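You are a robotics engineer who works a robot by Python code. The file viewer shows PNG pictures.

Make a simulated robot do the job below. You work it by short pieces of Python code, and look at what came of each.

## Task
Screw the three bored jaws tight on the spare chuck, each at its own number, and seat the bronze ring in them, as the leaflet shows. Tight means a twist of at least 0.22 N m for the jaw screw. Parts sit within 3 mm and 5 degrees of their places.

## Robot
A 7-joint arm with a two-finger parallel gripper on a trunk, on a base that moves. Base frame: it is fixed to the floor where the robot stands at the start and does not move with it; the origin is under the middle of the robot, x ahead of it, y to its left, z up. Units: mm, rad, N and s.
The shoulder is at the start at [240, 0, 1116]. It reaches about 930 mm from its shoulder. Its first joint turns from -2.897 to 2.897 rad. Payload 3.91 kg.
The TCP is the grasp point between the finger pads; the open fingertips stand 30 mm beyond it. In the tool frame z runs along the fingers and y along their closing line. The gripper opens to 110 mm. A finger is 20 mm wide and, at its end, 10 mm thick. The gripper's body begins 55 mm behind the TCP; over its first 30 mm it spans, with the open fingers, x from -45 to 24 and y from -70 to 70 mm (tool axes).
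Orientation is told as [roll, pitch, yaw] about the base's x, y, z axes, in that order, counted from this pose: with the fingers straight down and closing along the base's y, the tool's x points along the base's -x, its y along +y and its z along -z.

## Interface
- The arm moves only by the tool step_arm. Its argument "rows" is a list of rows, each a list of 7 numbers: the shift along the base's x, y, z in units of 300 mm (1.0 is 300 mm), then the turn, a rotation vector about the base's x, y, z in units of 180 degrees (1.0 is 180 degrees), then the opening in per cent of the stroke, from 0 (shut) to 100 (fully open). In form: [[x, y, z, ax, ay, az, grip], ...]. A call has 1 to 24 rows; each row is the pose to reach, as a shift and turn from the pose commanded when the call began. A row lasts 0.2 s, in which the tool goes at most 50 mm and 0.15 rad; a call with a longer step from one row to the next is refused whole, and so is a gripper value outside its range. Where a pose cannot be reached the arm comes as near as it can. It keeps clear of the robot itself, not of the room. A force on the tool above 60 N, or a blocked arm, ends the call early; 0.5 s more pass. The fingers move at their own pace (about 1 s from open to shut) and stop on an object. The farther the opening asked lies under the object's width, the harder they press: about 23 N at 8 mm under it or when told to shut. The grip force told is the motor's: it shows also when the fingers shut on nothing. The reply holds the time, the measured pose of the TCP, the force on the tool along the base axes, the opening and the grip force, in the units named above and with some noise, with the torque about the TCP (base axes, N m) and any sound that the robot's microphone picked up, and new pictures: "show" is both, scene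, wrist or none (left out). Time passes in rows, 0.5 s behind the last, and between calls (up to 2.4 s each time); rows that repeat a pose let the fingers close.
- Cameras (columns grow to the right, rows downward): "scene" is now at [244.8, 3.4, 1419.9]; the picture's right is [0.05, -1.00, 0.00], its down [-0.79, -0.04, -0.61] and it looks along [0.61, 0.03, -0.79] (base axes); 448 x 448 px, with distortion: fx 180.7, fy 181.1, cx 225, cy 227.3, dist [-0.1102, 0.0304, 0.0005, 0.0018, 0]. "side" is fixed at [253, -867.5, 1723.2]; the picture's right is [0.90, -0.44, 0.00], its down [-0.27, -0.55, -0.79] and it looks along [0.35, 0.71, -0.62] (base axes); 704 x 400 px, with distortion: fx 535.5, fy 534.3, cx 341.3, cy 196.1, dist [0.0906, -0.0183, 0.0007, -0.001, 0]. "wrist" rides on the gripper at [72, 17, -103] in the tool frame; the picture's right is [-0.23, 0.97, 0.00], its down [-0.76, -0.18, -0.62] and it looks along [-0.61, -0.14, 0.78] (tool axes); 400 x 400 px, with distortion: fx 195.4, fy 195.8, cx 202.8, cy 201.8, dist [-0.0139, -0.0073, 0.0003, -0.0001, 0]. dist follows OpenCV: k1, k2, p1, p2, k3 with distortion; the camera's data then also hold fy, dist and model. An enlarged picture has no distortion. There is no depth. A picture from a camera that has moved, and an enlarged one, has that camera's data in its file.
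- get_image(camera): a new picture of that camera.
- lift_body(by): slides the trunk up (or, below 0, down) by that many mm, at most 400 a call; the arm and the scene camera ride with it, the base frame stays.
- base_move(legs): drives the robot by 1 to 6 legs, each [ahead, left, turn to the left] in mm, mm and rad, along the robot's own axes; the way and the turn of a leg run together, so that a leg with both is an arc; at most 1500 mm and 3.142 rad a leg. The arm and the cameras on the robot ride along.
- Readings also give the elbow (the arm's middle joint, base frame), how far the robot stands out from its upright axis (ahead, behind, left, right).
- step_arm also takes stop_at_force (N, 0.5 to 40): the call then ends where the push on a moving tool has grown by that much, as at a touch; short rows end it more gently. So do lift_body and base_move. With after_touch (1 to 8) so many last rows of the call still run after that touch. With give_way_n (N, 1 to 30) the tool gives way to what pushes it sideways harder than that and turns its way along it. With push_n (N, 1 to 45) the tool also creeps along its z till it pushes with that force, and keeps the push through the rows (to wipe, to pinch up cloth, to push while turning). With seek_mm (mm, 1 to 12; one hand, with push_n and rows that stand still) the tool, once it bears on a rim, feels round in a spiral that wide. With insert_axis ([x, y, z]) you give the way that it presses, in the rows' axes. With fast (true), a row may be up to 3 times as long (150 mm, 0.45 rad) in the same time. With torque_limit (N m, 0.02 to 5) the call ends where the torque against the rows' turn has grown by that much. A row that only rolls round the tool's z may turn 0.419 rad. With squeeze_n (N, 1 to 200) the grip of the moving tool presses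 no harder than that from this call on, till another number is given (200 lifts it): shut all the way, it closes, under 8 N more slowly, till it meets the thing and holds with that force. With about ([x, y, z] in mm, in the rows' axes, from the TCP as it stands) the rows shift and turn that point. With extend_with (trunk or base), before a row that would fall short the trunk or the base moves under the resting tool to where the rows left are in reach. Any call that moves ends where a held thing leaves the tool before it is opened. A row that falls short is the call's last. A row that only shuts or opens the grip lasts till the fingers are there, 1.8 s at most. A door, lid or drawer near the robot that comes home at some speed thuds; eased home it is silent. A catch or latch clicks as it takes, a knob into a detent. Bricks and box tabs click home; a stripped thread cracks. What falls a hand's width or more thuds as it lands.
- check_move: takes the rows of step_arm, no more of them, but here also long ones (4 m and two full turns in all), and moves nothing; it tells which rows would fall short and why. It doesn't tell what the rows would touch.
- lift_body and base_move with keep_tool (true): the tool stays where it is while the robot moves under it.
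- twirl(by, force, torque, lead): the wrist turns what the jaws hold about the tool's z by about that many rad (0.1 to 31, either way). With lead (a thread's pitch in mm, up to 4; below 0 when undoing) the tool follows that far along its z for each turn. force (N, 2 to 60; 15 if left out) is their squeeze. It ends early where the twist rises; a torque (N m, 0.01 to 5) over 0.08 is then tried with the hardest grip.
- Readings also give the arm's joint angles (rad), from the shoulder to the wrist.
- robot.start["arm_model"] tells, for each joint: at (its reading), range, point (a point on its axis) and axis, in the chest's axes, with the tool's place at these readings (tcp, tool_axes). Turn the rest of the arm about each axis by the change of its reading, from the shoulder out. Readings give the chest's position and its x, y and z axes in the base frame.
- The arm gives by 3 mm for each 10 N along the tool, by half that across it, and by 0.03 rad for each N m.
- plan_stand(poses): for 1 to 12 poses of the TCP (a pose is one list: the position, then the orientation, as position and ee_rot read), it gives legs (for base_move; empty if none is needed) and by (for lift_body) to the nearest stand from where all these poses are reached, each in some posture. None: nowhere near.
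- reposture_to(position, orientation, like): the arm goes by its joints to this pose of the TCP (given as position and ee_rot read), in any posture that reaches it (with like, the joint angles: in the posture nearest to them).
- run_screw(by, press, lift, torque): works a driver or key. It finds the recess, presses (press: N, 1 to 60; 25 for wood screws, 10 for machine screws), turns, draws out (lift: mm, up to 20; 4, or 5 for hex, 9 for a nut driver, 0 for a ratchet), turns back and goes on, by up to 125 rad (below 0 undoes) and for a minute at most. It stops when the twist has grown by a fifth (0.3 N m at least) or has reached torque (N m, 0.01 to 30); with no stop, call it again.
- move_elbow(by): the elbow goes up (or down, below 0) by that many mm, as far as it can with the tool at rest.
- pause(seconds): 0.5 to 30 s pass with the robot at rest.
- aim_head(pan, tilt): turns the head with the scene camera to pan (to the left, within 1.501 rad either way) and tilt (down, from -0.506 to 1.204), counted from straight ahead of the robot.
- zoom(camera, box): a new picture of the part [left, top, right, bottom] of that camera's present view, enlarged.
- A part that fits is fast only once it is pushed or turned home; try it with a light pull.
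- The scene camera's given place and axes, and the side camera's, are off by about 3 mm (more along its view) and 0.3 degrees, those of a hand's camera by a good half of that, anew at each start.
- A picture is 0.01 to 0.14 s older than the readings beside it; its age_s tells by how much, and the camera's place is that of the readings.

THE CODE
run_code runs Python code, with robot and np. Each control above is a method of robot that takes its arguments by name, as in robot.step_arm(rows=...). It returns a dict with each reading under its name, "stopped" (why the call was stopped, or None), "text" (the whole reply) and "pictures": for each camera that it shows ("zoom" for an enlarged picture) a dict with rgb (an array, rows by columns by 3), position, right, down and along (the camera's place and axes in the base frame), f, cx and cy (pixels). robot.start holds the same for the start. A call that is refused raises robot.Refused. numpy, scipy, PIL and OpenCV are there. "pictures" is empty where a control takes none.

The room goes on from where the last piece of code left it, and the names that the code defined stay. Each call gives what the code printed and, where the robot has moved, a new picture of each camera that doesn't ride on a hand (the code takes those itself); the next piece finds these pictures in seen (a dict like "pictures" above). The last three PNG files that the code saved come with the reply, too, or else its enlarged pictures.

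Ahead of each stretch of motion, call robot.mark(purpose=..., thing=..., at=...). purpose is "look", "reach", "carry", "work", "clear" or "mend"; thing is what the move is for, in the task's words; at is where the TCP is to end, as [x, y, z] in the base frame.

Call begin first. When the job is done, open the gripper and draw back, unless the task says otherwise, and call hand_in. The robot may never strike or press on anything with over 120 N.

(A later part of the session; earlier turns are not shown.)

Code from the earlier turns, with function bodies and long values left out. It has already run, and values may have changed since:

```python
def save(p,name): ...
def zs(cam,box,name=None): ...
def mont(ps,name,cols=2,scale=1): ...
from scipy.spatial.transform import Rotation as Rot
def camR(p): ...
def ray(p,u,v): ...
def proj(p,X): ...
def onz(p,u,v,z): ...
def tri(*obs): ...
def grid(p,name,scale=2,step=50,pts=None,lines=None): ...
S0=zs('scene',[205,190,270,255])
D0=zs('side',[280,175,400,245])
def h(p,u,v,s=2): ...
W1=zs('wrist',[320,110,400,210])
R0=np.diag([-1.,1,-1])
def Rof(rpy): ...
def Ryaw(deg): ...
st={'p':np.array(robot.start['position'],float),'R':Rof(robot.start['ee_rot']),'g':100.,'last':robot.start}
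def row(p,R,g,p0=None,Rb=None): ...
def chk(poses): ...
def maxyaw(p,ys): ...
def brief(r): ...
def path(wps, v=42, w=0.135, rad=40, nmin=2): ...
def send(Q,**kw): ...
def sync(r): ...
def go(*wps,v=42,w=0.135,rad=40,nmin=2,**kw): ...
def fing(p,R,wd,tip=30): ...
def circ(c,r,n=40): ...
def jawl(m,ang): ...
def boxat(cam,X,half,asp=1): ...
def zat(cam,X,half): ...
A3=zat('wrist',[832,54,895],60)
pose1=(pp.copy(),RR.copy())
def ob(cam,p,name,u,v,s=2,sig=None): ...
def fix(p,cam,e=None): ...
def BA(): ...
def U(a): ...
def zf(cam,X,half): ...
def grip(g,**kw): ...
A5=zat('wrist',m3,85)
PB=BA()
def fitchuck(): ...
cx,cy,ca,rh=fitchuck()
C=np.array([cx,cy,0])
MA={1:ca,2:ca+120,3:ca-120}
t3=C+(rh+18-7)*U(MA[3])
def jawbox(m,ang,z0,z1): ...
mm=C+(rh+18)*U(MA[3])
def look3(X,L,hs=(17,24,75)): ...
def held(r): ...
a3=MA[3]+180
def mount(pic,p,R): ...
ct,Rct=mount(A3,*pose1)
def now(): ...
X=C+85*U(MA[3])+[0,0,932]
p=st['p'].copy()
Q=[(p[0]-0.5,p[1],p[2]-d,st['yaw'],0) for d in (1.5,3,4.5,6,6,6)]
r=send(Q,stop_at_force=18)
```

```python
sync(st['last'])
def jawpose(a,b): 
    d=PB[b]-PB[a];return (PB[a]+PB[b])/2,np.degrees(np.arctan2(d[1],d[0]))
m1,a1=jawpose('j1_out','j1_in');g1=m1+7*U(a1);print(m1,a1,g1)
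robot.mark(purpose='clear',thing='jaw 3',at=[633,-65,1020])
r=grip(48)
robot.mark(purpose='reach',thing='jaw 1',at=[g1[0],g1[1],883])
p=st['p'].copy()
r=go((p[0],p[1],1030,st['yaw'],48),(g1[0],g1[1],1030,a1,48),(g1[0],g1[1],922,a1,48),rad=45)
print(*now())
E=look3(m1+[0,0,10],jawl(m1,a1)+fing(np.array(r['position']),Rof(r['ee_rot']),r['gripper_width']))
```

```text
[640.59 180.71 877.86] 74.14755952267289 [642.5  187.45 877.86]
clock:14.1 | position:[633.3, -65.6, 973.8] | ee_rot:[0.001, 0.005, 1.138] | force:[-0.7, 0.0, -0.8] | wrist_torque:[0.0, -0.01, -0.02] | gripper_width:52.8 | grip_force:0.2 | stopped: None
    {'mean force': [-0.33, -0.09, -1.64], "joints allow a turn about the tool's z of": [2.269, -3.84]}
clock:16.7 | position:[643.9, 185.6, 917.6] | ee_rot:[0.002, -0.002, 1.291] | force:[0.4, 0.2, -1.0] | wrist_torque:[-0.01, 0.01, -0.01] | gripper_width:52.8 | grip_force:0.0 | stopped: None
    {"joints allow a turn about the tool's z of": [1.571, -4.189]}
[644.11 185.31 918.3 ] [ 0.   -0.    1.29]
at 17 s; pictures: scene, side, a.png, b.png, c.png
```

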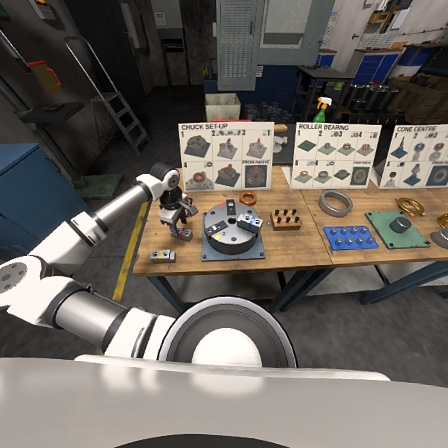

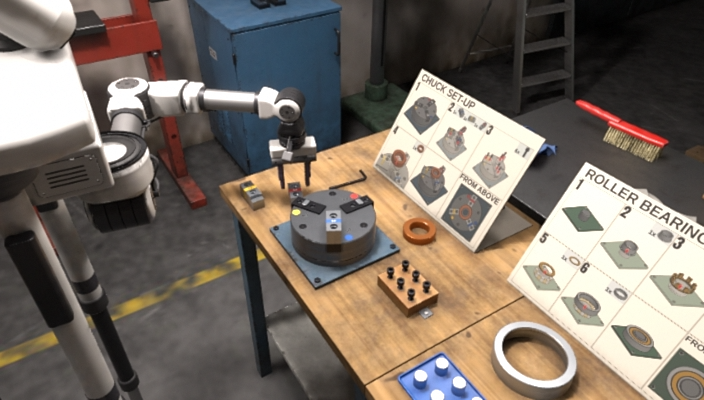

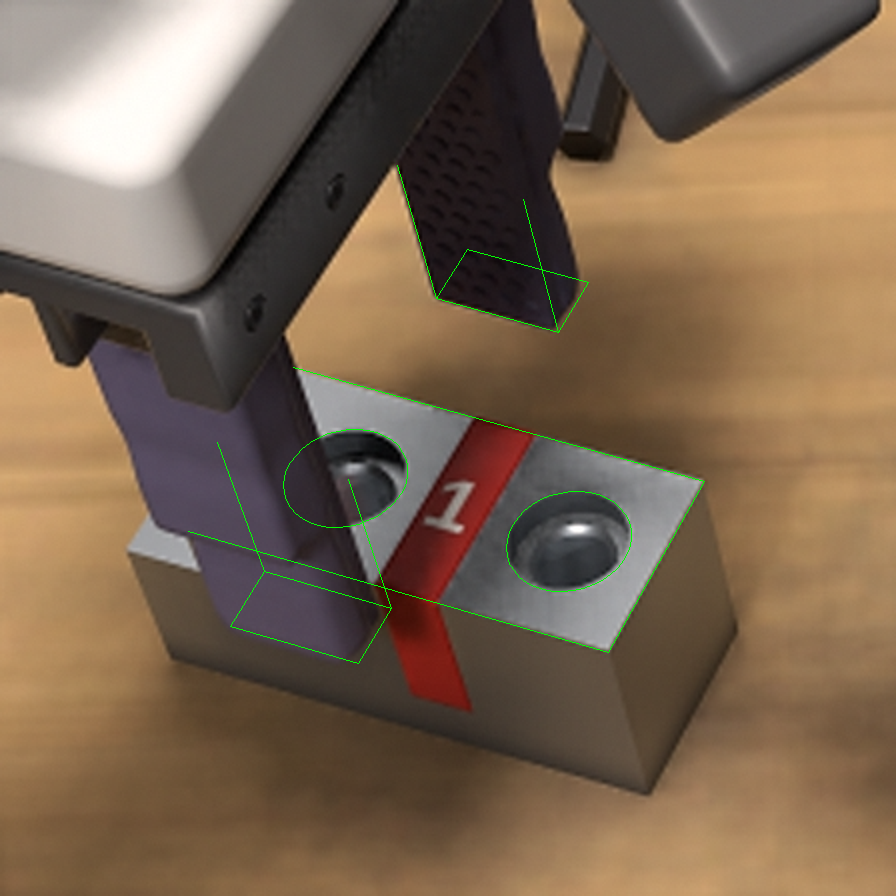

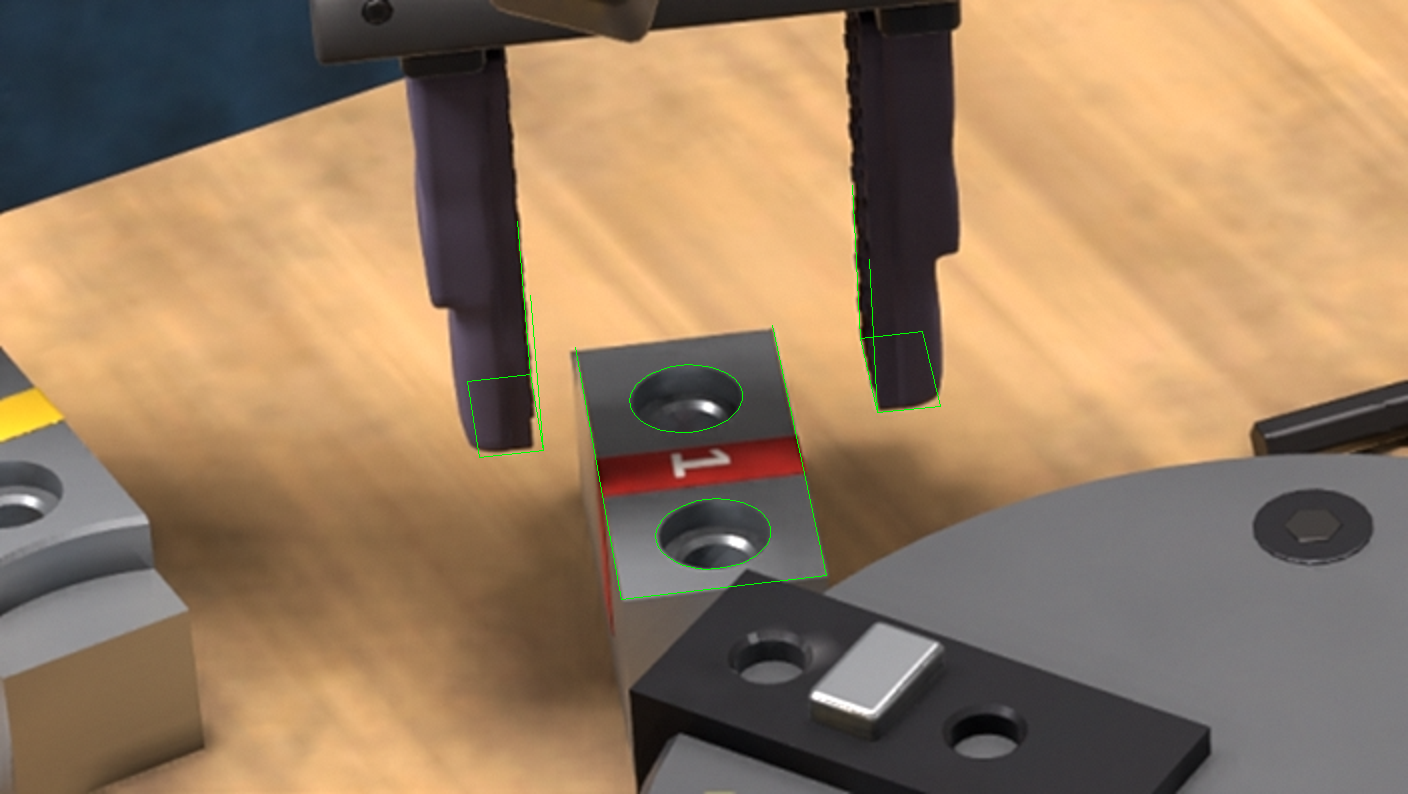

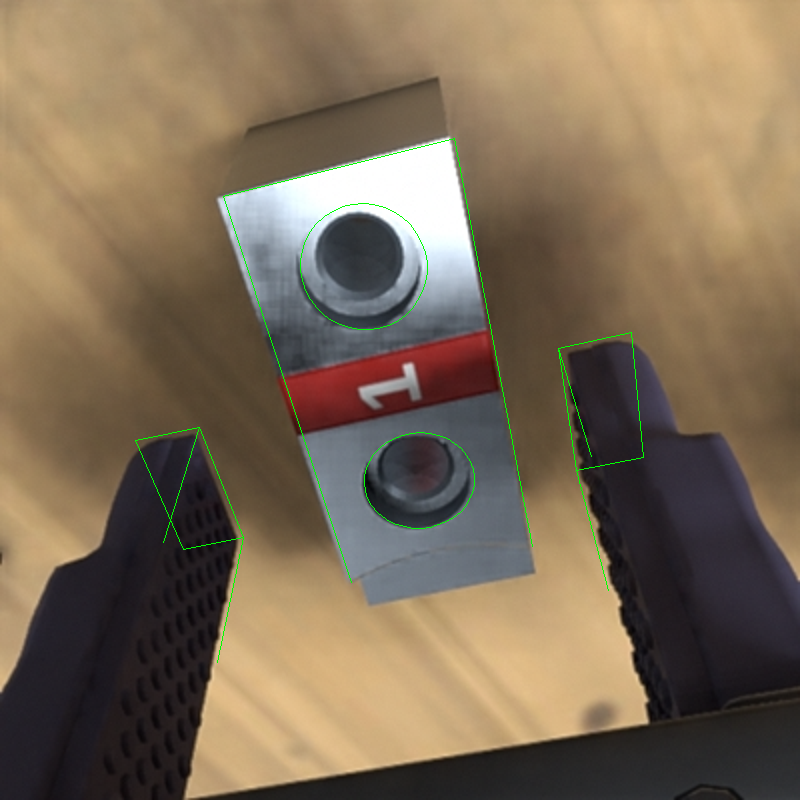

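```python
for k,q in {'j1_out':(360,267),'j1_in':(417,482),'j1_c1':(218,198),'j1_c2':(452,138)}.items(): ob('wrist',E[2],k,*q,sig=.5)
sync(st['last'])
r=go((g1[0],g1[1],900,a1,46),(g1[0],g1[1],883,a1,44),v=22,rad=8)
r=grip(0)
pg=np.array(r['position']);print('offset along jaw',(pg-m1)@U(a1),'across',(pg-m1)@U(a1+90),'z',pg[2]-m1[2]);print(*now())
A6=zat('wrist',m1,85);grid(fix(A6,'wrist'),'a.png',2,lines=jawl(m1,a1))
```

```text
clock:18.1 | position:[641.5, 190.0, 882.8] | ee_rot:[0.002, 0.0, 1.291] | force:[0.1, -0.3, 0.3] | wrist_torque:[0.0, -0.01, 0.02] | gripper_width:46.0 | grip_force:0.1 | stopped: None
    {"joints allow a turn about the tool's z of": [1.571, -4.363]}
clock:18.9 | position:[641.8, 189.8, 882.9] | ee_rot:[0.0, 0.0, 1.291] | force:[-0.5, 0.5, 0.3] | wrist_torque:[0.01, -0.09, 0.0] | gripper_width:31.7 | grip_force:23.1 | stopped: None
    {'mean force': [0.27, -0.43, -0.06], "joints allow a turn about the tool's z of": [1.571, -4.363]}
offset along jaw 9.07028152285781 across 1.3203191847618534 z 5.035845013577841
[640.77 189.39 883.54] [ 0.   -0.    1.29]
at 19 s; pictures: scene, side, a.png
```

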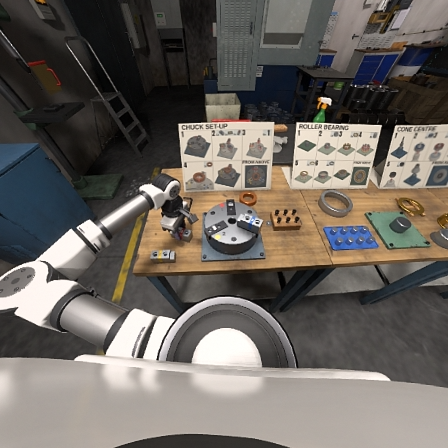

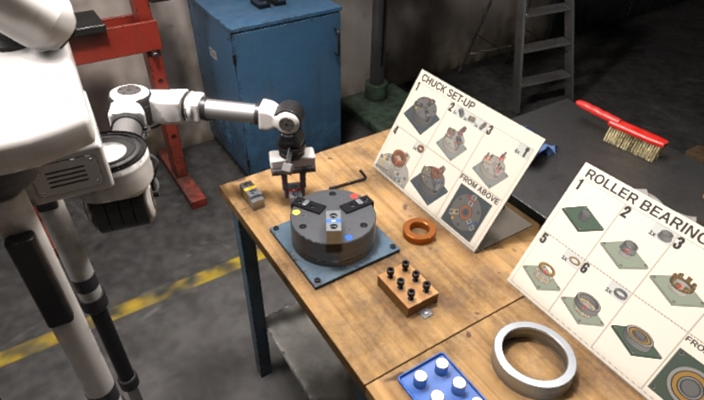

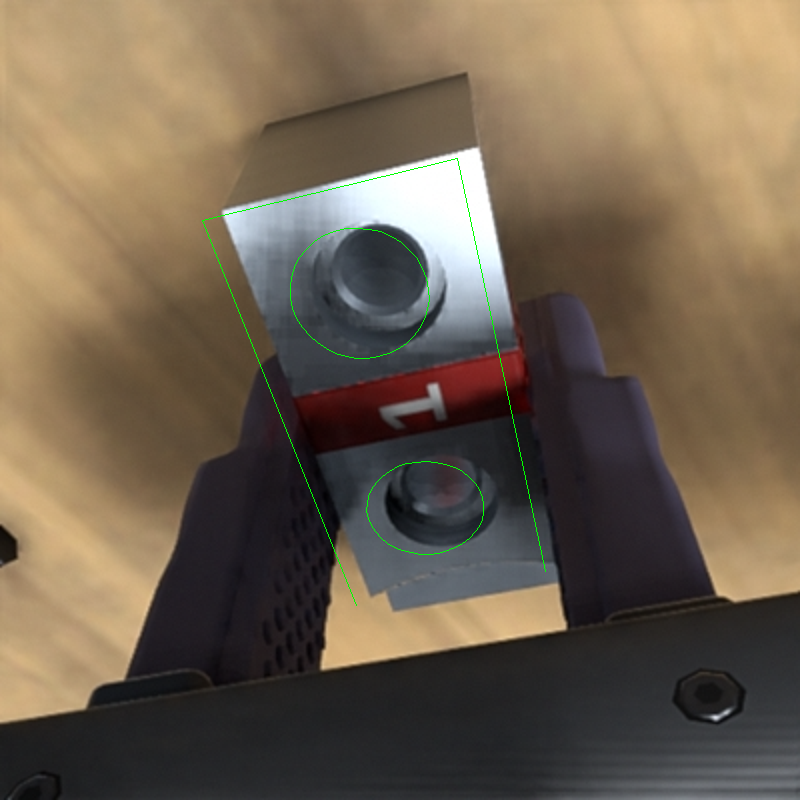

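```python
def intool(pic,u,v,zt,s=2):
    R=camR(pic).T@Rct;p=np.array(pic['position'])-R@ct
    o,d=ray(fix(pic,'wrist'),(u+.5)/s-.5,(v+.5)/s-.5);o=R.T@(o-p);d=R.T@d
    return o+d*(zt-o[2])/d[2]
print(intool(A5,215,222,5),intool(A5,468,161,5));print(intool(A6,222,210,5),intool(A6,479,148,5))
off=7+(intool(A6,222,210,5)+intool(A6,479,148,5)-intool(A5,215,222,5)-intool(A5,468,161,5))[0]/2;print(off)
def held(r,off):
    p=np.array(r['position']);a=np.degrees(r['ee_rot'][2]);m=p-off*U(a)
    return jawbox(m,a,p[2]-43,p[2]-5)+[circ(m+18*U(a)-[0,0,5],9),circ(m-18*U(a)-[0,0,5],9)]
t1=C+(rh+18-off)*U(MA[1]);mm=C+(rh+18)*U(MA[1]);print(t1)
sync(st['last']);p=st['p'].copy()
robot.mark(purpose='carry',thing='jaw 1',at=[t1[0],t1[1],973])
r=go((p[0],p[1],1020,a1+15,0),(t1[0],t1[1],1020,MA[1]+180,0),(t1[0],t1[1],985,MA[1]+180,0),v=36,rad=35)
print(*now())
E=look3([mm[0],mm[1],945],held(r,off)+jawbox(mm,MA[1]+180,929.6,929.6))
```

```text
[ 38.01 -15.36   5.  ] [38.1  16.43  5.  ]
[ 41.23 -15.35   5.  ] [41.2 16.4  5. ]
10.154886815806748
[723.74   1.03   0.  ]
clock:22.9 | position:[723.7, 0.0, 986.0] | ee_rot:[-0.003, -0.002, -3.051] | force:[0.1, 0.0, -6.4] | wrist_torque:[0.01, 0.02, 0.01] | gripper_width:32.0 | grip_force:23.0 | stopped: None
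    {"joints allow a turn about the tool's z of": [4.014, -2.094]}
[724.5    0.52 986.33] [-0.   -0.   -3.05]
at 23 s; pictures: scene, side, a.png, b.png, c.png
```

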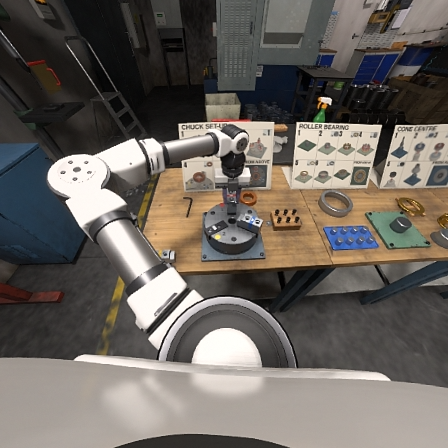

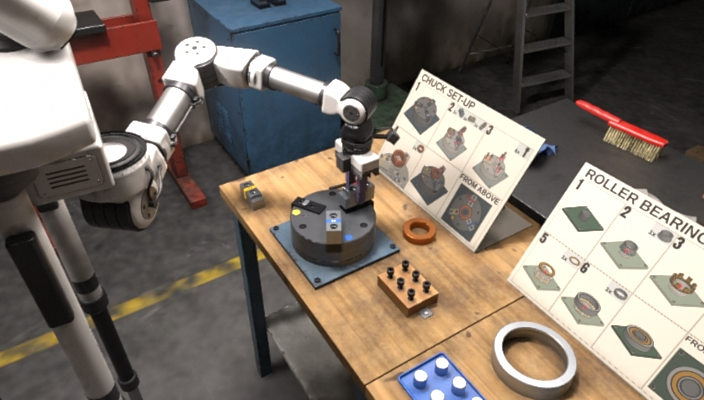

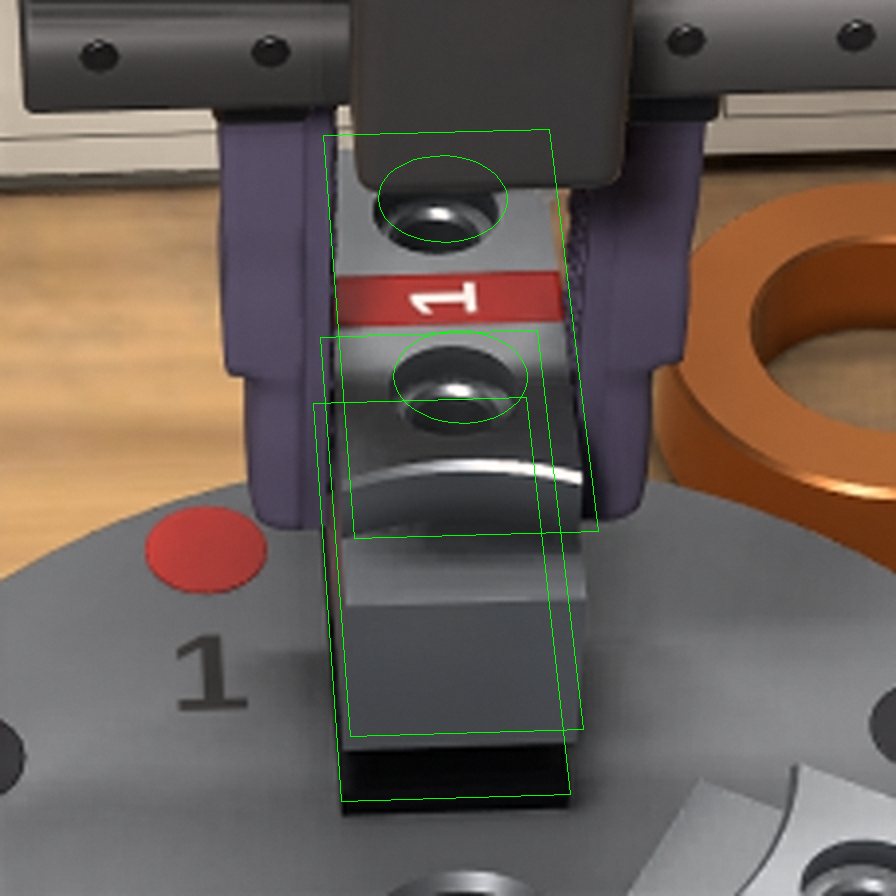

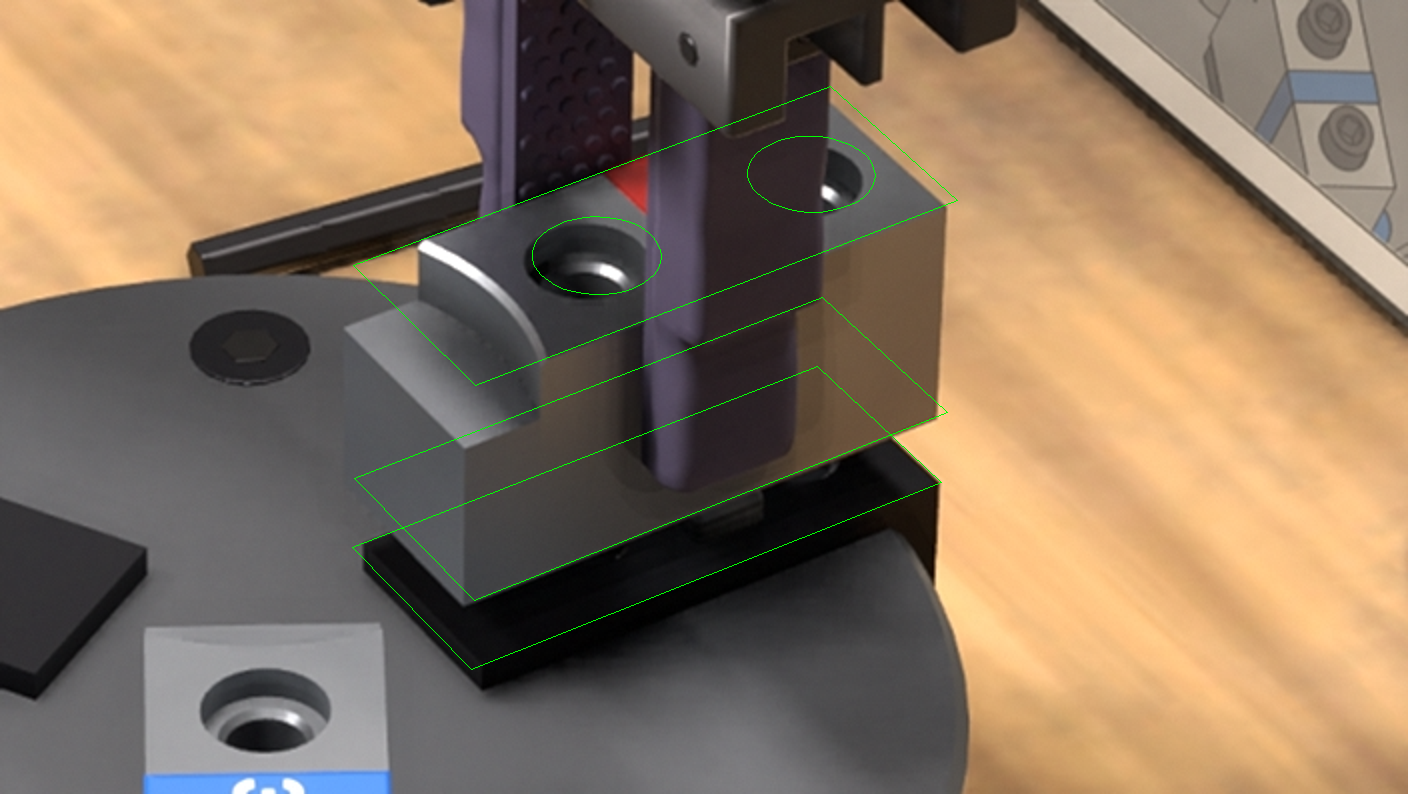

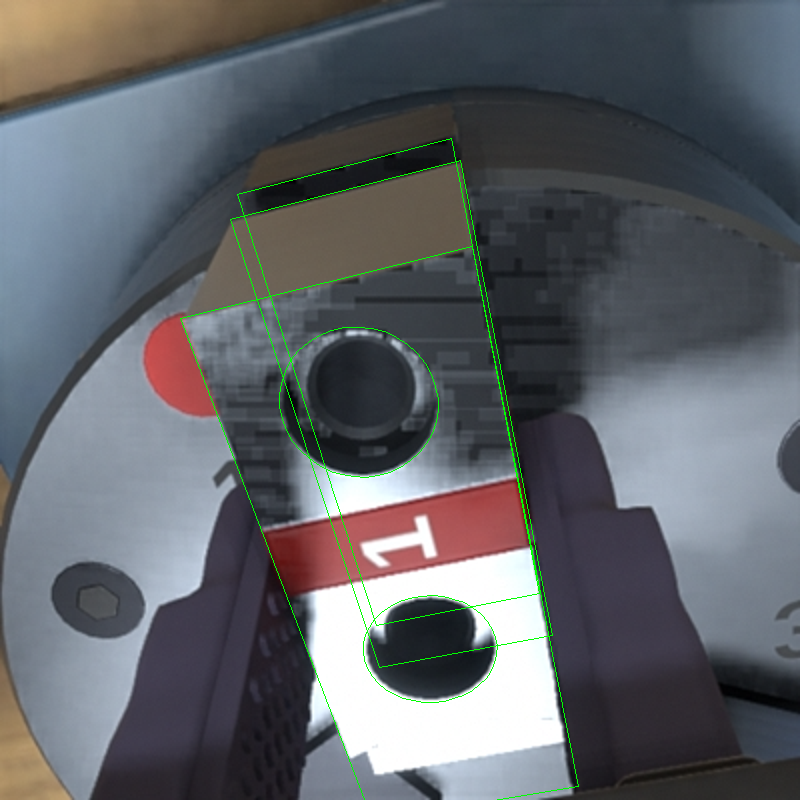

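```python
X,e=tri(h(fix(E[0],'scene'),456,390),h(fix(E[1],'side'),590,261));tgt=C+rh*U(MA[1]);print(X,e,tgt)
d=(tgt-X);d[2]=0;print(d)
sync(st['last']);p=st['p']+d;zs_=st['p'][2]-(X[2]-967.7);print(p,zs_)
robot.mark(purpose='carry',thing='jaw 1',at=[p[0],p[1],zs_])
Q=[(p[0],p[1],zs_+z,MA[1]+180,0) for z in (10,7,4,1,-1.5,-3.5,-3.5)]
r=send(Q,stop_at_force=16)
E=look3([mm[0],mm[1],945],jawbox(mm,MA[1]+180,929.6,967.7),hs=(17,24,75))
```

```text
[715.04  -0.09 979.65] 0.2277549790127747 [715.93   0.33   0.  ]
[0.89 0.42 0.  ]
[724.59   0.42 986.  ] 974.0500156420659
clock:24.5 | position:[724.6, 1.0, 973.4] | ee_rot:[-0.001, -0.003, -3.053] | force:[0.4, -1.9, 1.7] | wrist_torque:[-0.05, 0.21, 0.06] | gripper_width:32.0 | grip_force:23.1 | stopped: None
    {"joints allow a turn about the tool's z of": [4.014, -2.094]}
at 25 s; pictures: scene, side, a.png, b.png, c.png
```

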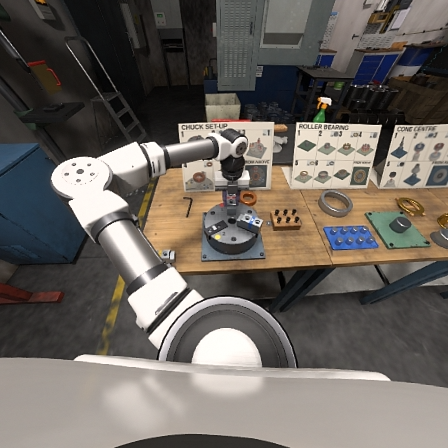

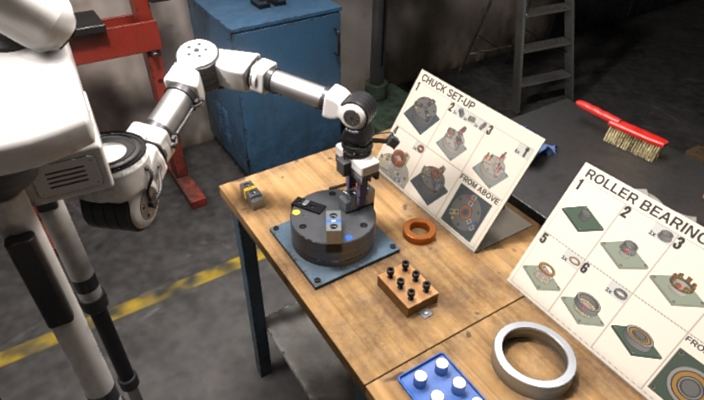

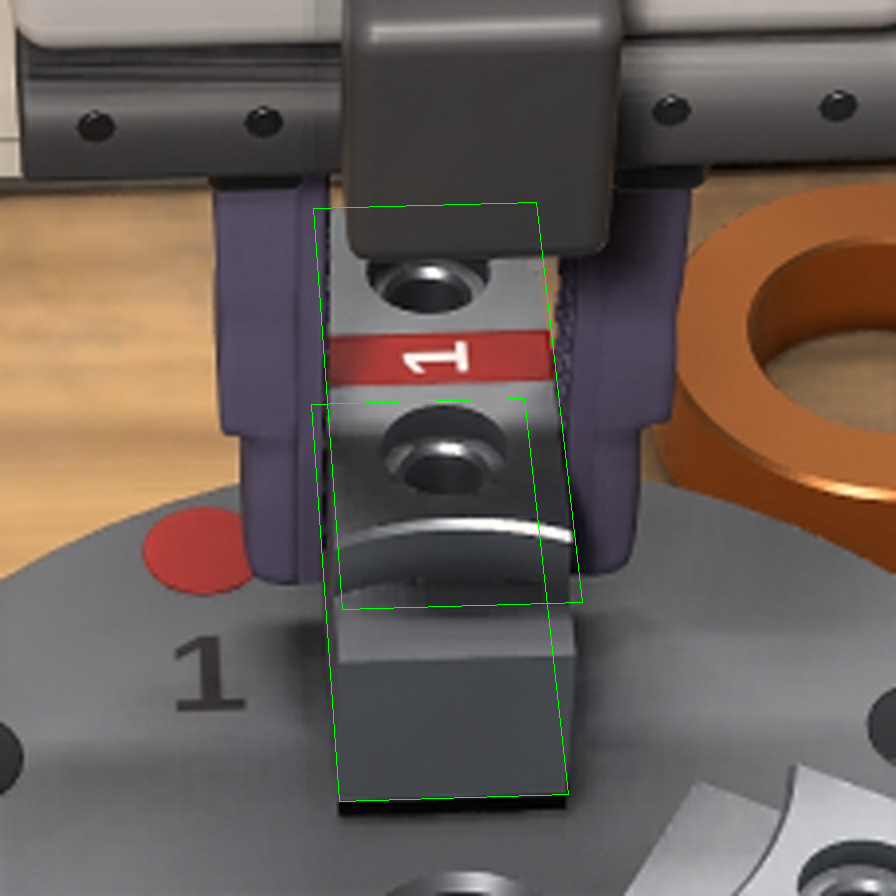

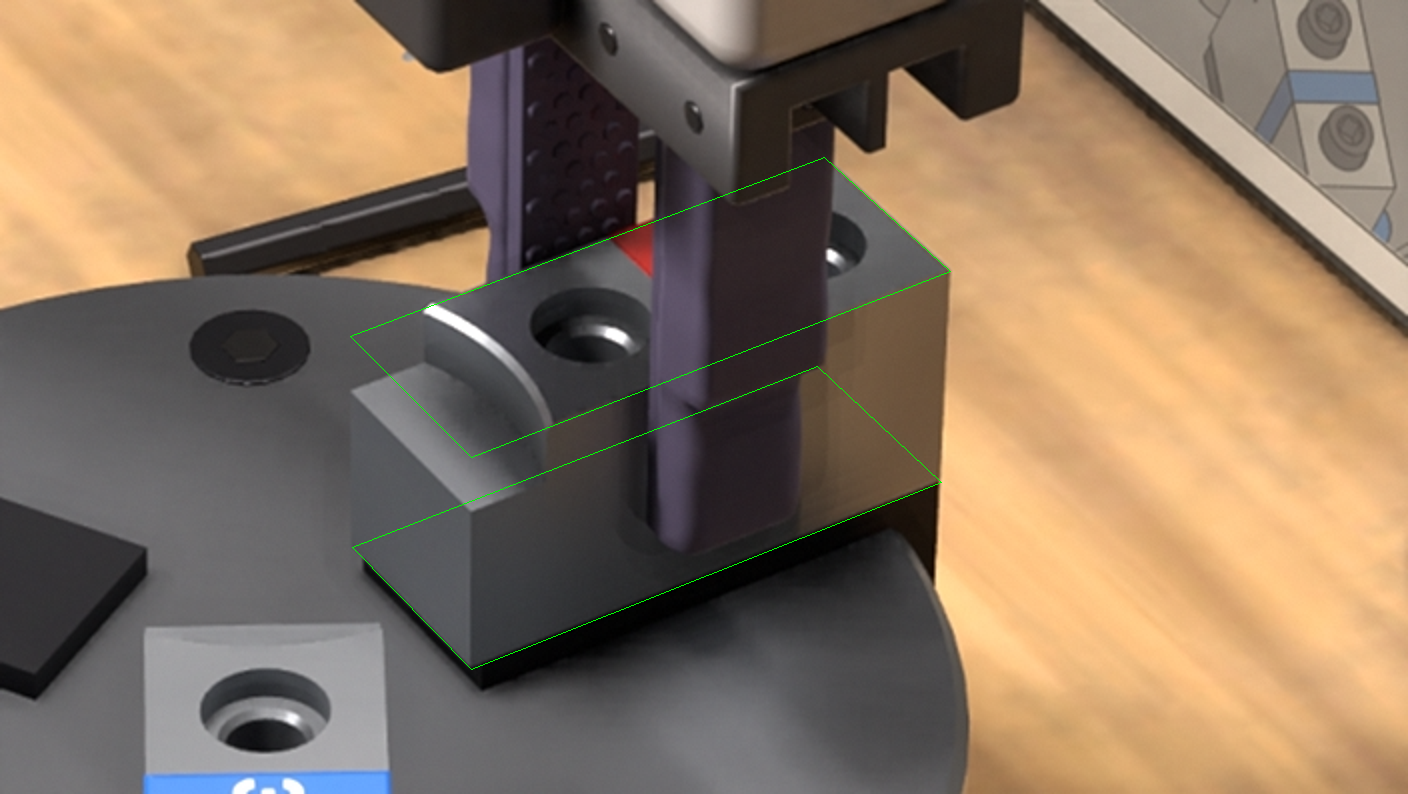

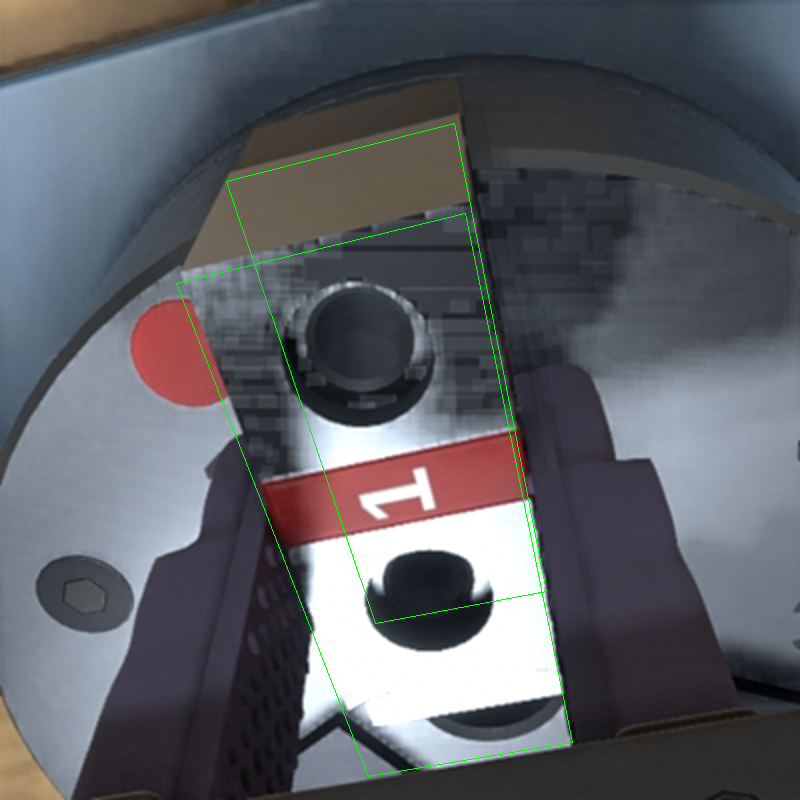

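```python
m2,a2=jawpose('j2_out','j2_in');g2=m2+7*U(a2);print(m2,a2,g2)
robot.mark(purpose='clear',thing='jaw 1',at=[724.6,1,1025])
r=grip(48)
robot.mark(purpose='reach',thing='jaw 2',at=[g2[0],g2[1],883])
p=st['p'].copy()
r=go((p[0],p[1],1028,st['yaw'],48),(g2[0],g2[1],1015,a2+180+8,48),(g2[0],g2[1],920,a2+180,48),rad=45)
print(*now())
E=look3(m2+[0,0,10],jawl(m2,a2)+fing(np.array(r['position']),Rof(r['ee_rot']),r['gripper_width']))
```

```text
[538.15 240.83 877.96] -83.8523861148736 [538.9  233.87 877.96]
clock:25.9 | position:[724.7, 0.9, 973.5] | ee_rot:[-0.001, -0.002, -3.053] | force:[-0.1, -0.7, 0.0] | wrist_torque:[0.01, 0.01, 0.05] | gripper_width:53.1 | grip_force:0.1 | stopped: None
    {'mean force': [-0.49, -0.29, -1.36], "joints allow a turn about the tool's z of": [4.014, -2.094]}
clock:29.3 | position:[541.0, 236.3, 919.7] | ee_rot:[0.001, 0.004, 1.683] | force:[-1.0, 0.1, -0.8] | wrist_torque:[0.02, 0.0, 0.0] | gripper_width:53.1 | grip_force:0.0 | stopped: None
    {"joints allow a turn about the tool's z of": [1.92, -4.014]}
[540.75 235.2  920.14] [0.   0.   1.68]
at 29 s; pictures: scene, side, a.png, b.png, c.png
```

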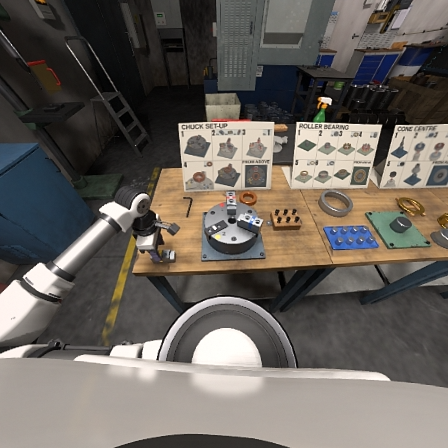

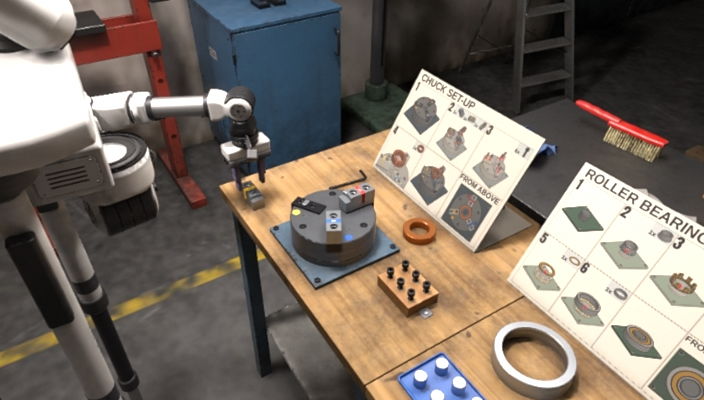

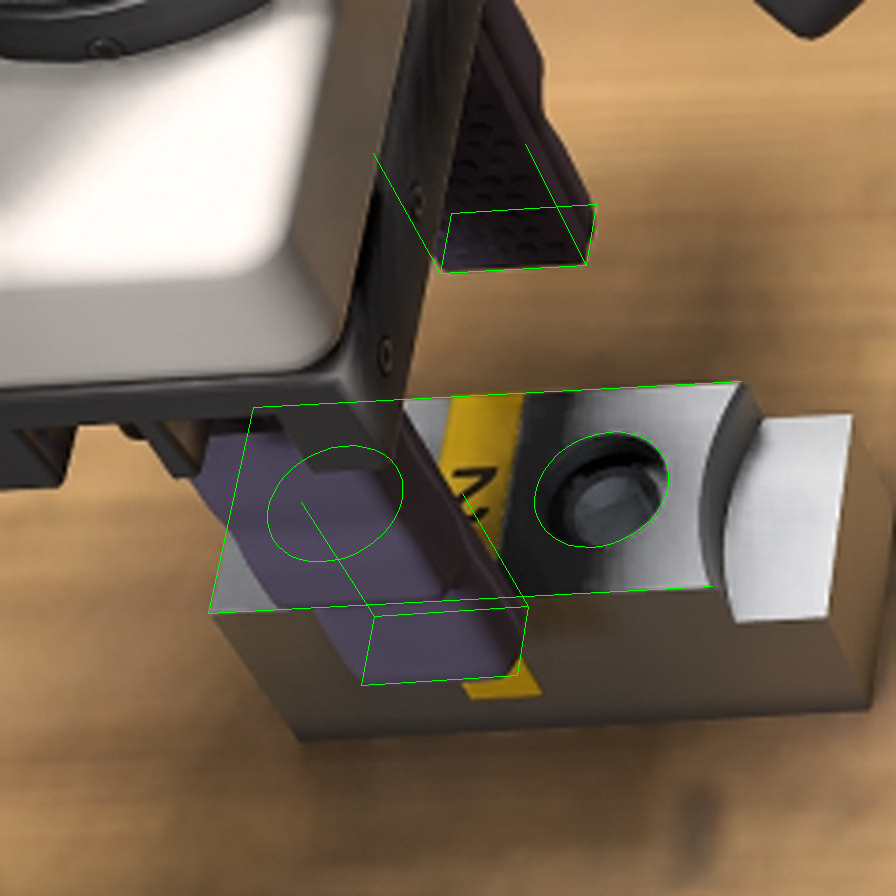

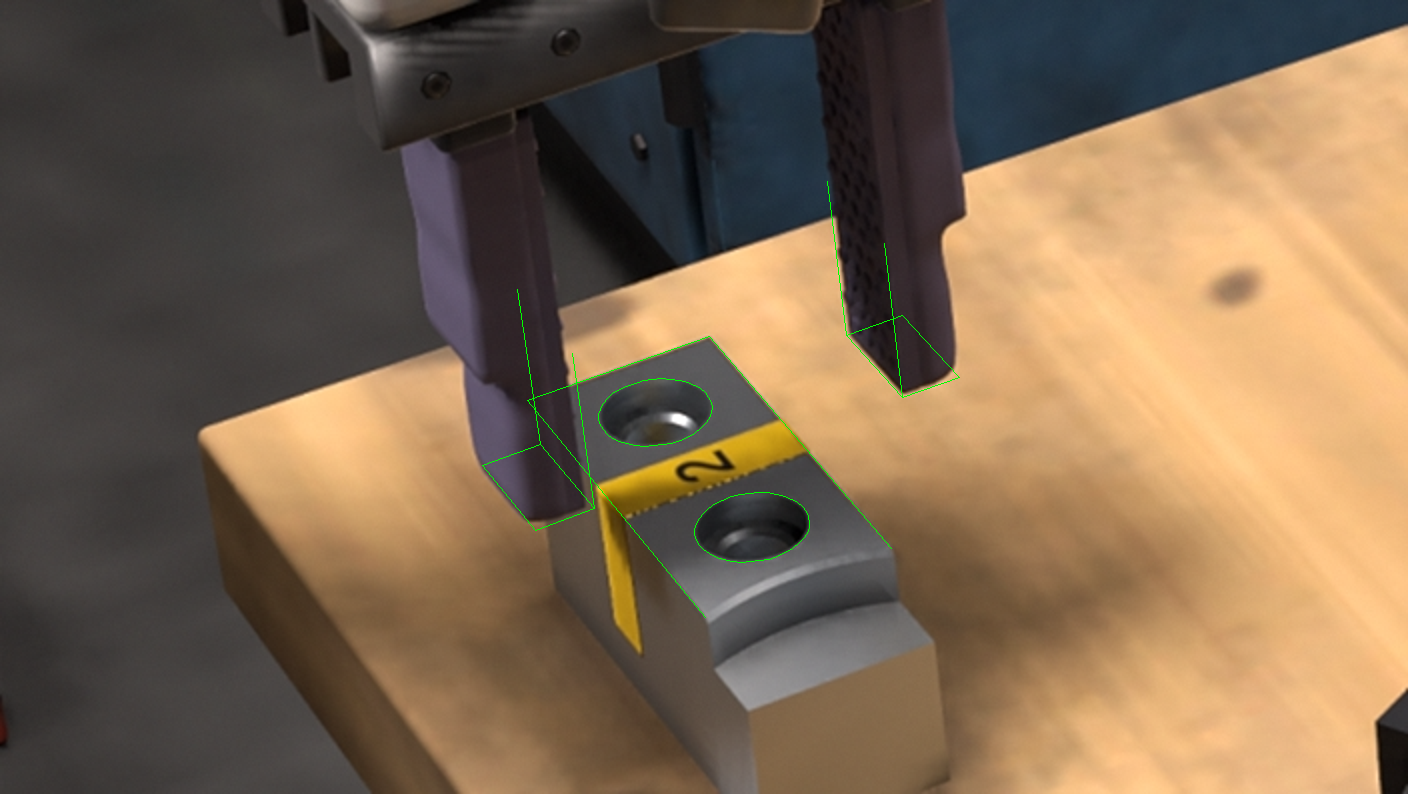

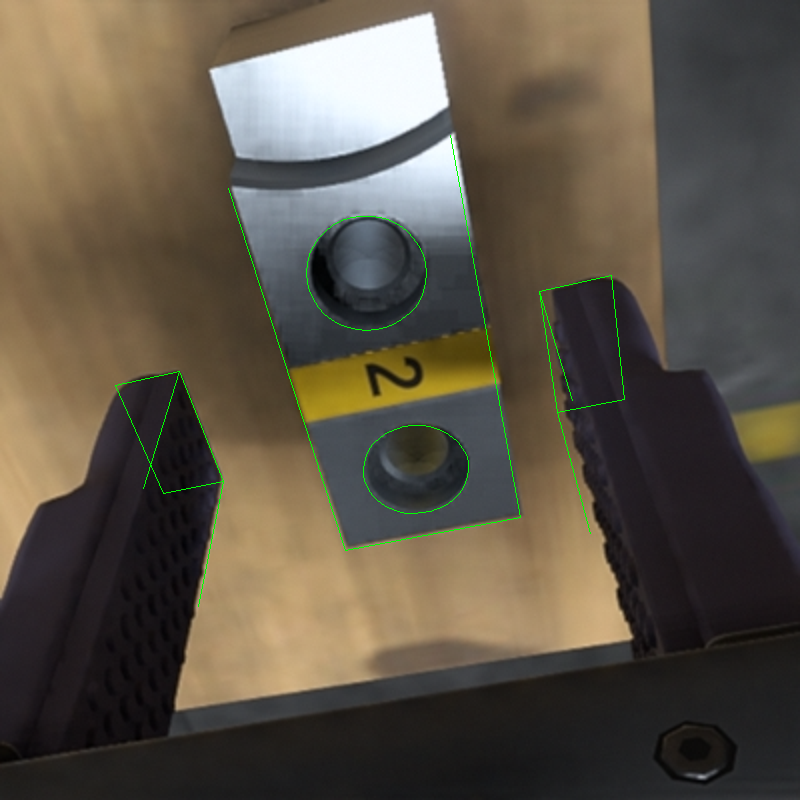

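```python
sync(st['last'])
r=go((g2[0],g2[1],900,a2+180,46),(g2[0],g2[1],883,a2+180,44),v=22,rad=8)
r=grip(0)
pg=np.array(r['position']);off=(pg-m2)@U(a2);print('offset along jaw',off,'across',(pg-m2)@U(a2+90),'z',pg[2]-m2[2]);print(*now())
assert 30<r['gripper_width']<33.5
t2=C+(rh+18-off)*U(MA[2]);mm=C+(rh+18)*U(MA[2]);print(t2)
sync(r);p=st['p'].copy()
robot.mark(purpose='carry',thing='jaw 2',at=[t2[0],t2[1],973])
r=go((p[0],p[1],1012,a2+180+5,0),(t2[0],t2[1],1012,MA[2],0),(t2[0],t2[1],985,MA[2],0),v=36,rad=28)
print(*now())
def held2(r,off):
    p=np.array(r['position']);a=np.degrees(r['ee_rot'][2])+180;m=p-off*U(a)
    return jawbox(m,a,p[2]-43,p[2]-5)+[circ(m+18*U(a)-[0,0,5],9),circ(m-18*U(a)-[0,0,5],9)]
E=look3([mm[0],mm[1],945],held2(r,off)+jawbox(mm,MA[2]+180,929.6,929.6))
```

```text
clock:30.3 | position:[536.9, 233.0, 883.3] | ee_rot:[0.002, 0.004, 1.673] | force:[-0.1, 0.9, -0.4] | wrist_torque:[-0.01, 0.02, 0.01] | gripper_width:48.2 | grip_force:0.1 | stopped: None
    {"joints allow a turn about the tool's z of": [1.92, -4.014]}
clock:31.3 | position:[537.2, 233.2, 883.3] | ee_rot:[0.0, 0.004, 1.675] | force:[0.1, 1.2, 0.2] | wrist_torque:[0.08, 0.04, 0.03] | gripper_width:31.8 | grip_force:22.9 | stopped: None
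    {'mean force': [0.4, -0.19, 0.01], "joints allow a turn about the tool's z of": [1.92, -4.014]}
offset along jaw 7.485161887129162 across -1.7604520173932436 z 5.343957315847092
[537.44 232.54 883.45] [0.   0.   1.68]
[623.28  49.14   0.  ]
clock:33.9 | position:[625.2, 49.6, 985.2] | ee_rot:[0.0, -0.002, 2.182] | force:[-0.7, 0.6, -6.2] | wrist_torque:[0.01, -0.01, 0.01] | gripper_width:31.8 | grip_force:23.4 | stopped: None
    {"joints allow a turn about the tool's z of": [2.967, -2.793]}
[626.01  47.97 984.77] [ 0.   -0.    2.18]
at 34 s; pictures: scene, side, a.png, b.png, c.png
```

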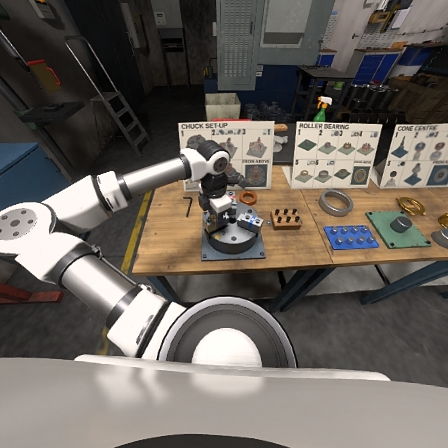

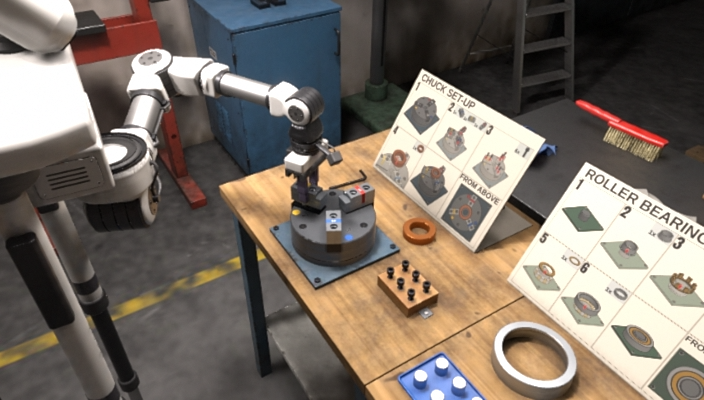

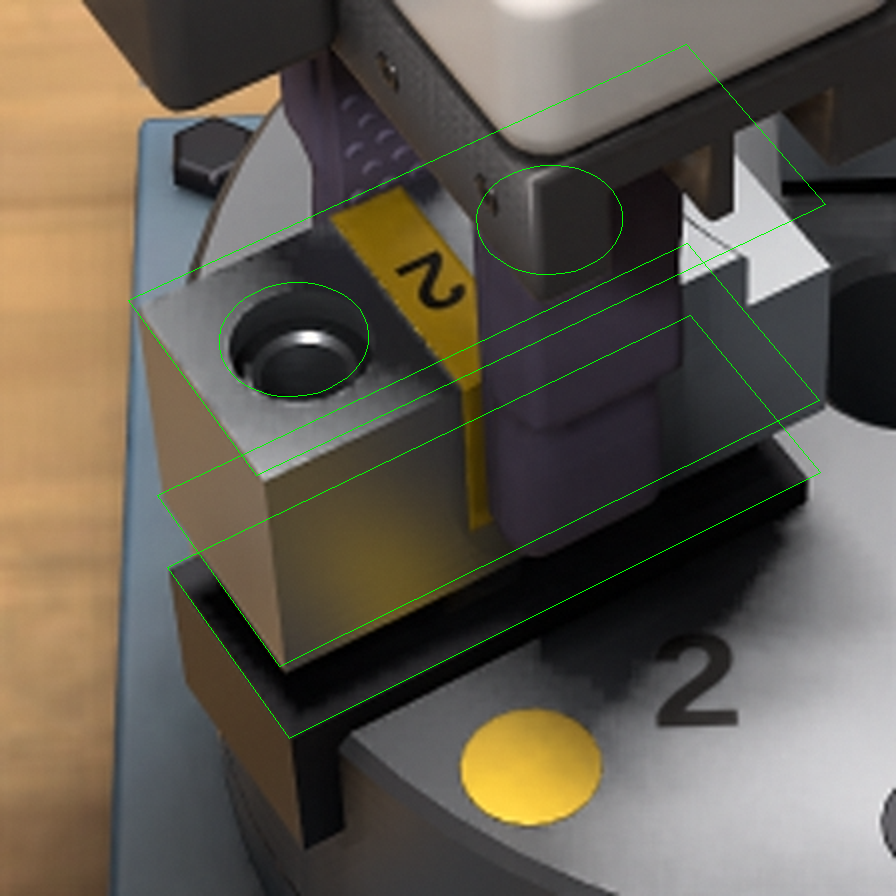

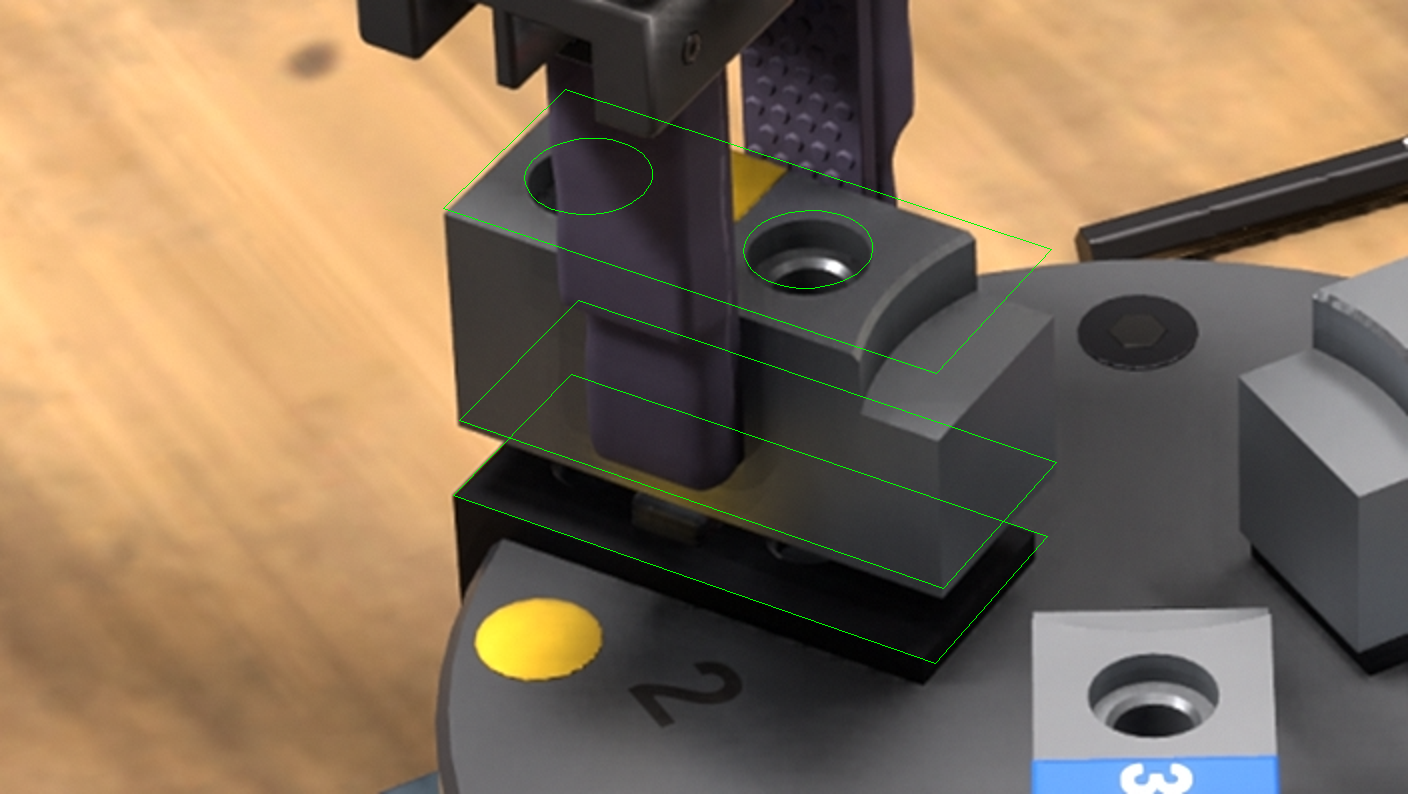

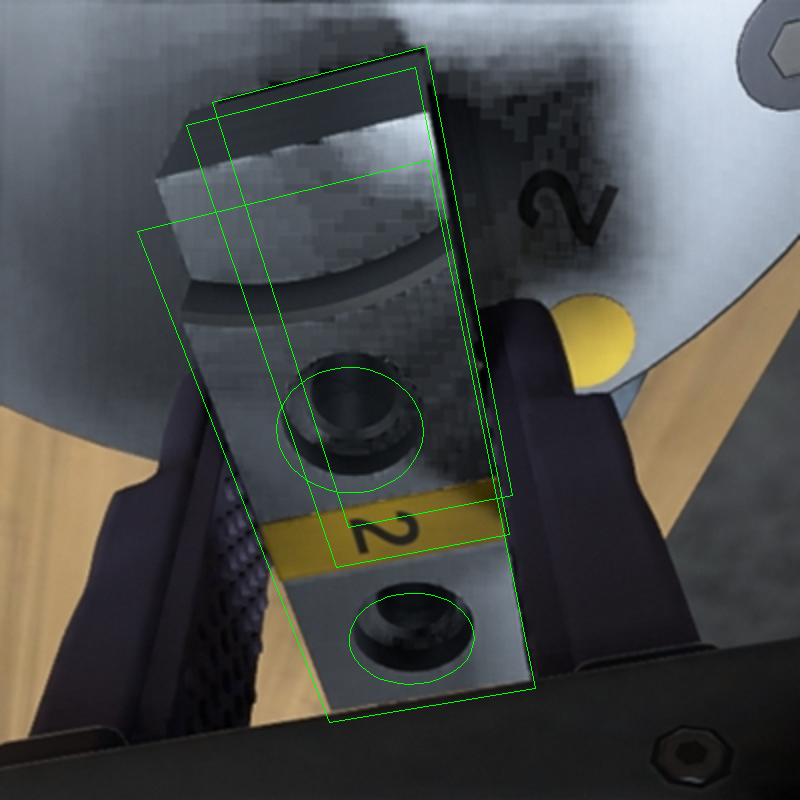

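```python
def T2(E,a,b): return tri(h(fix(E[0],'scene'),*a),h(fix(E[1],'side'),*b))
Xt=T2(E,(265,480),(445,213));Xb=T2(E,(286,671),(459,425));Xm=T2(E,(290,738),(454,495));print(Xt,Xb,Xm)
d=Xm[0]-Xb[0];print(d)
sync(st['last']);p=st['p']+d
robot.mark(purpose='carry',thing='jaw 2',at=list(p))
Q=[(p[0],p[1],p[2]+z,MA[2],0) for z in (10,7,4,1,-1.5,-3.5,-3.5)]
r=send(Q,stop_at_force=16)
E=look3([mm[0],mm[1],945],jawbox(mm,MA[2]+180,929.6,967.7),hs=(17,24,75))
```

```text
(array([589.13,  71.76, 979.96]), np.float64(0.12635258653077047)) (array([588.91,  71.91, 942.11]), np.float64(0.06273292410146758)) (array([587.46,  72.12, 929.71]), np.float64(0.005874181925825032))
[ -1.45   0.21 -12.4 ]
clock:35.5 | position:[622.4, 49.4, 972.9] | ee_rot:[0.0, 0.0, 2.186] | force:[2.2, 0.7, 4.1] | wrist_torque:[-0.18, -0.06, -0.02] | gripper_width:31.8 | grip_force:23.1 | stopped: None
    {"joints allow a turn about the tool's z of": [2.967, -2.967]}
at 36 s; pictures: scene, side, a.png, b.png, c.png
```

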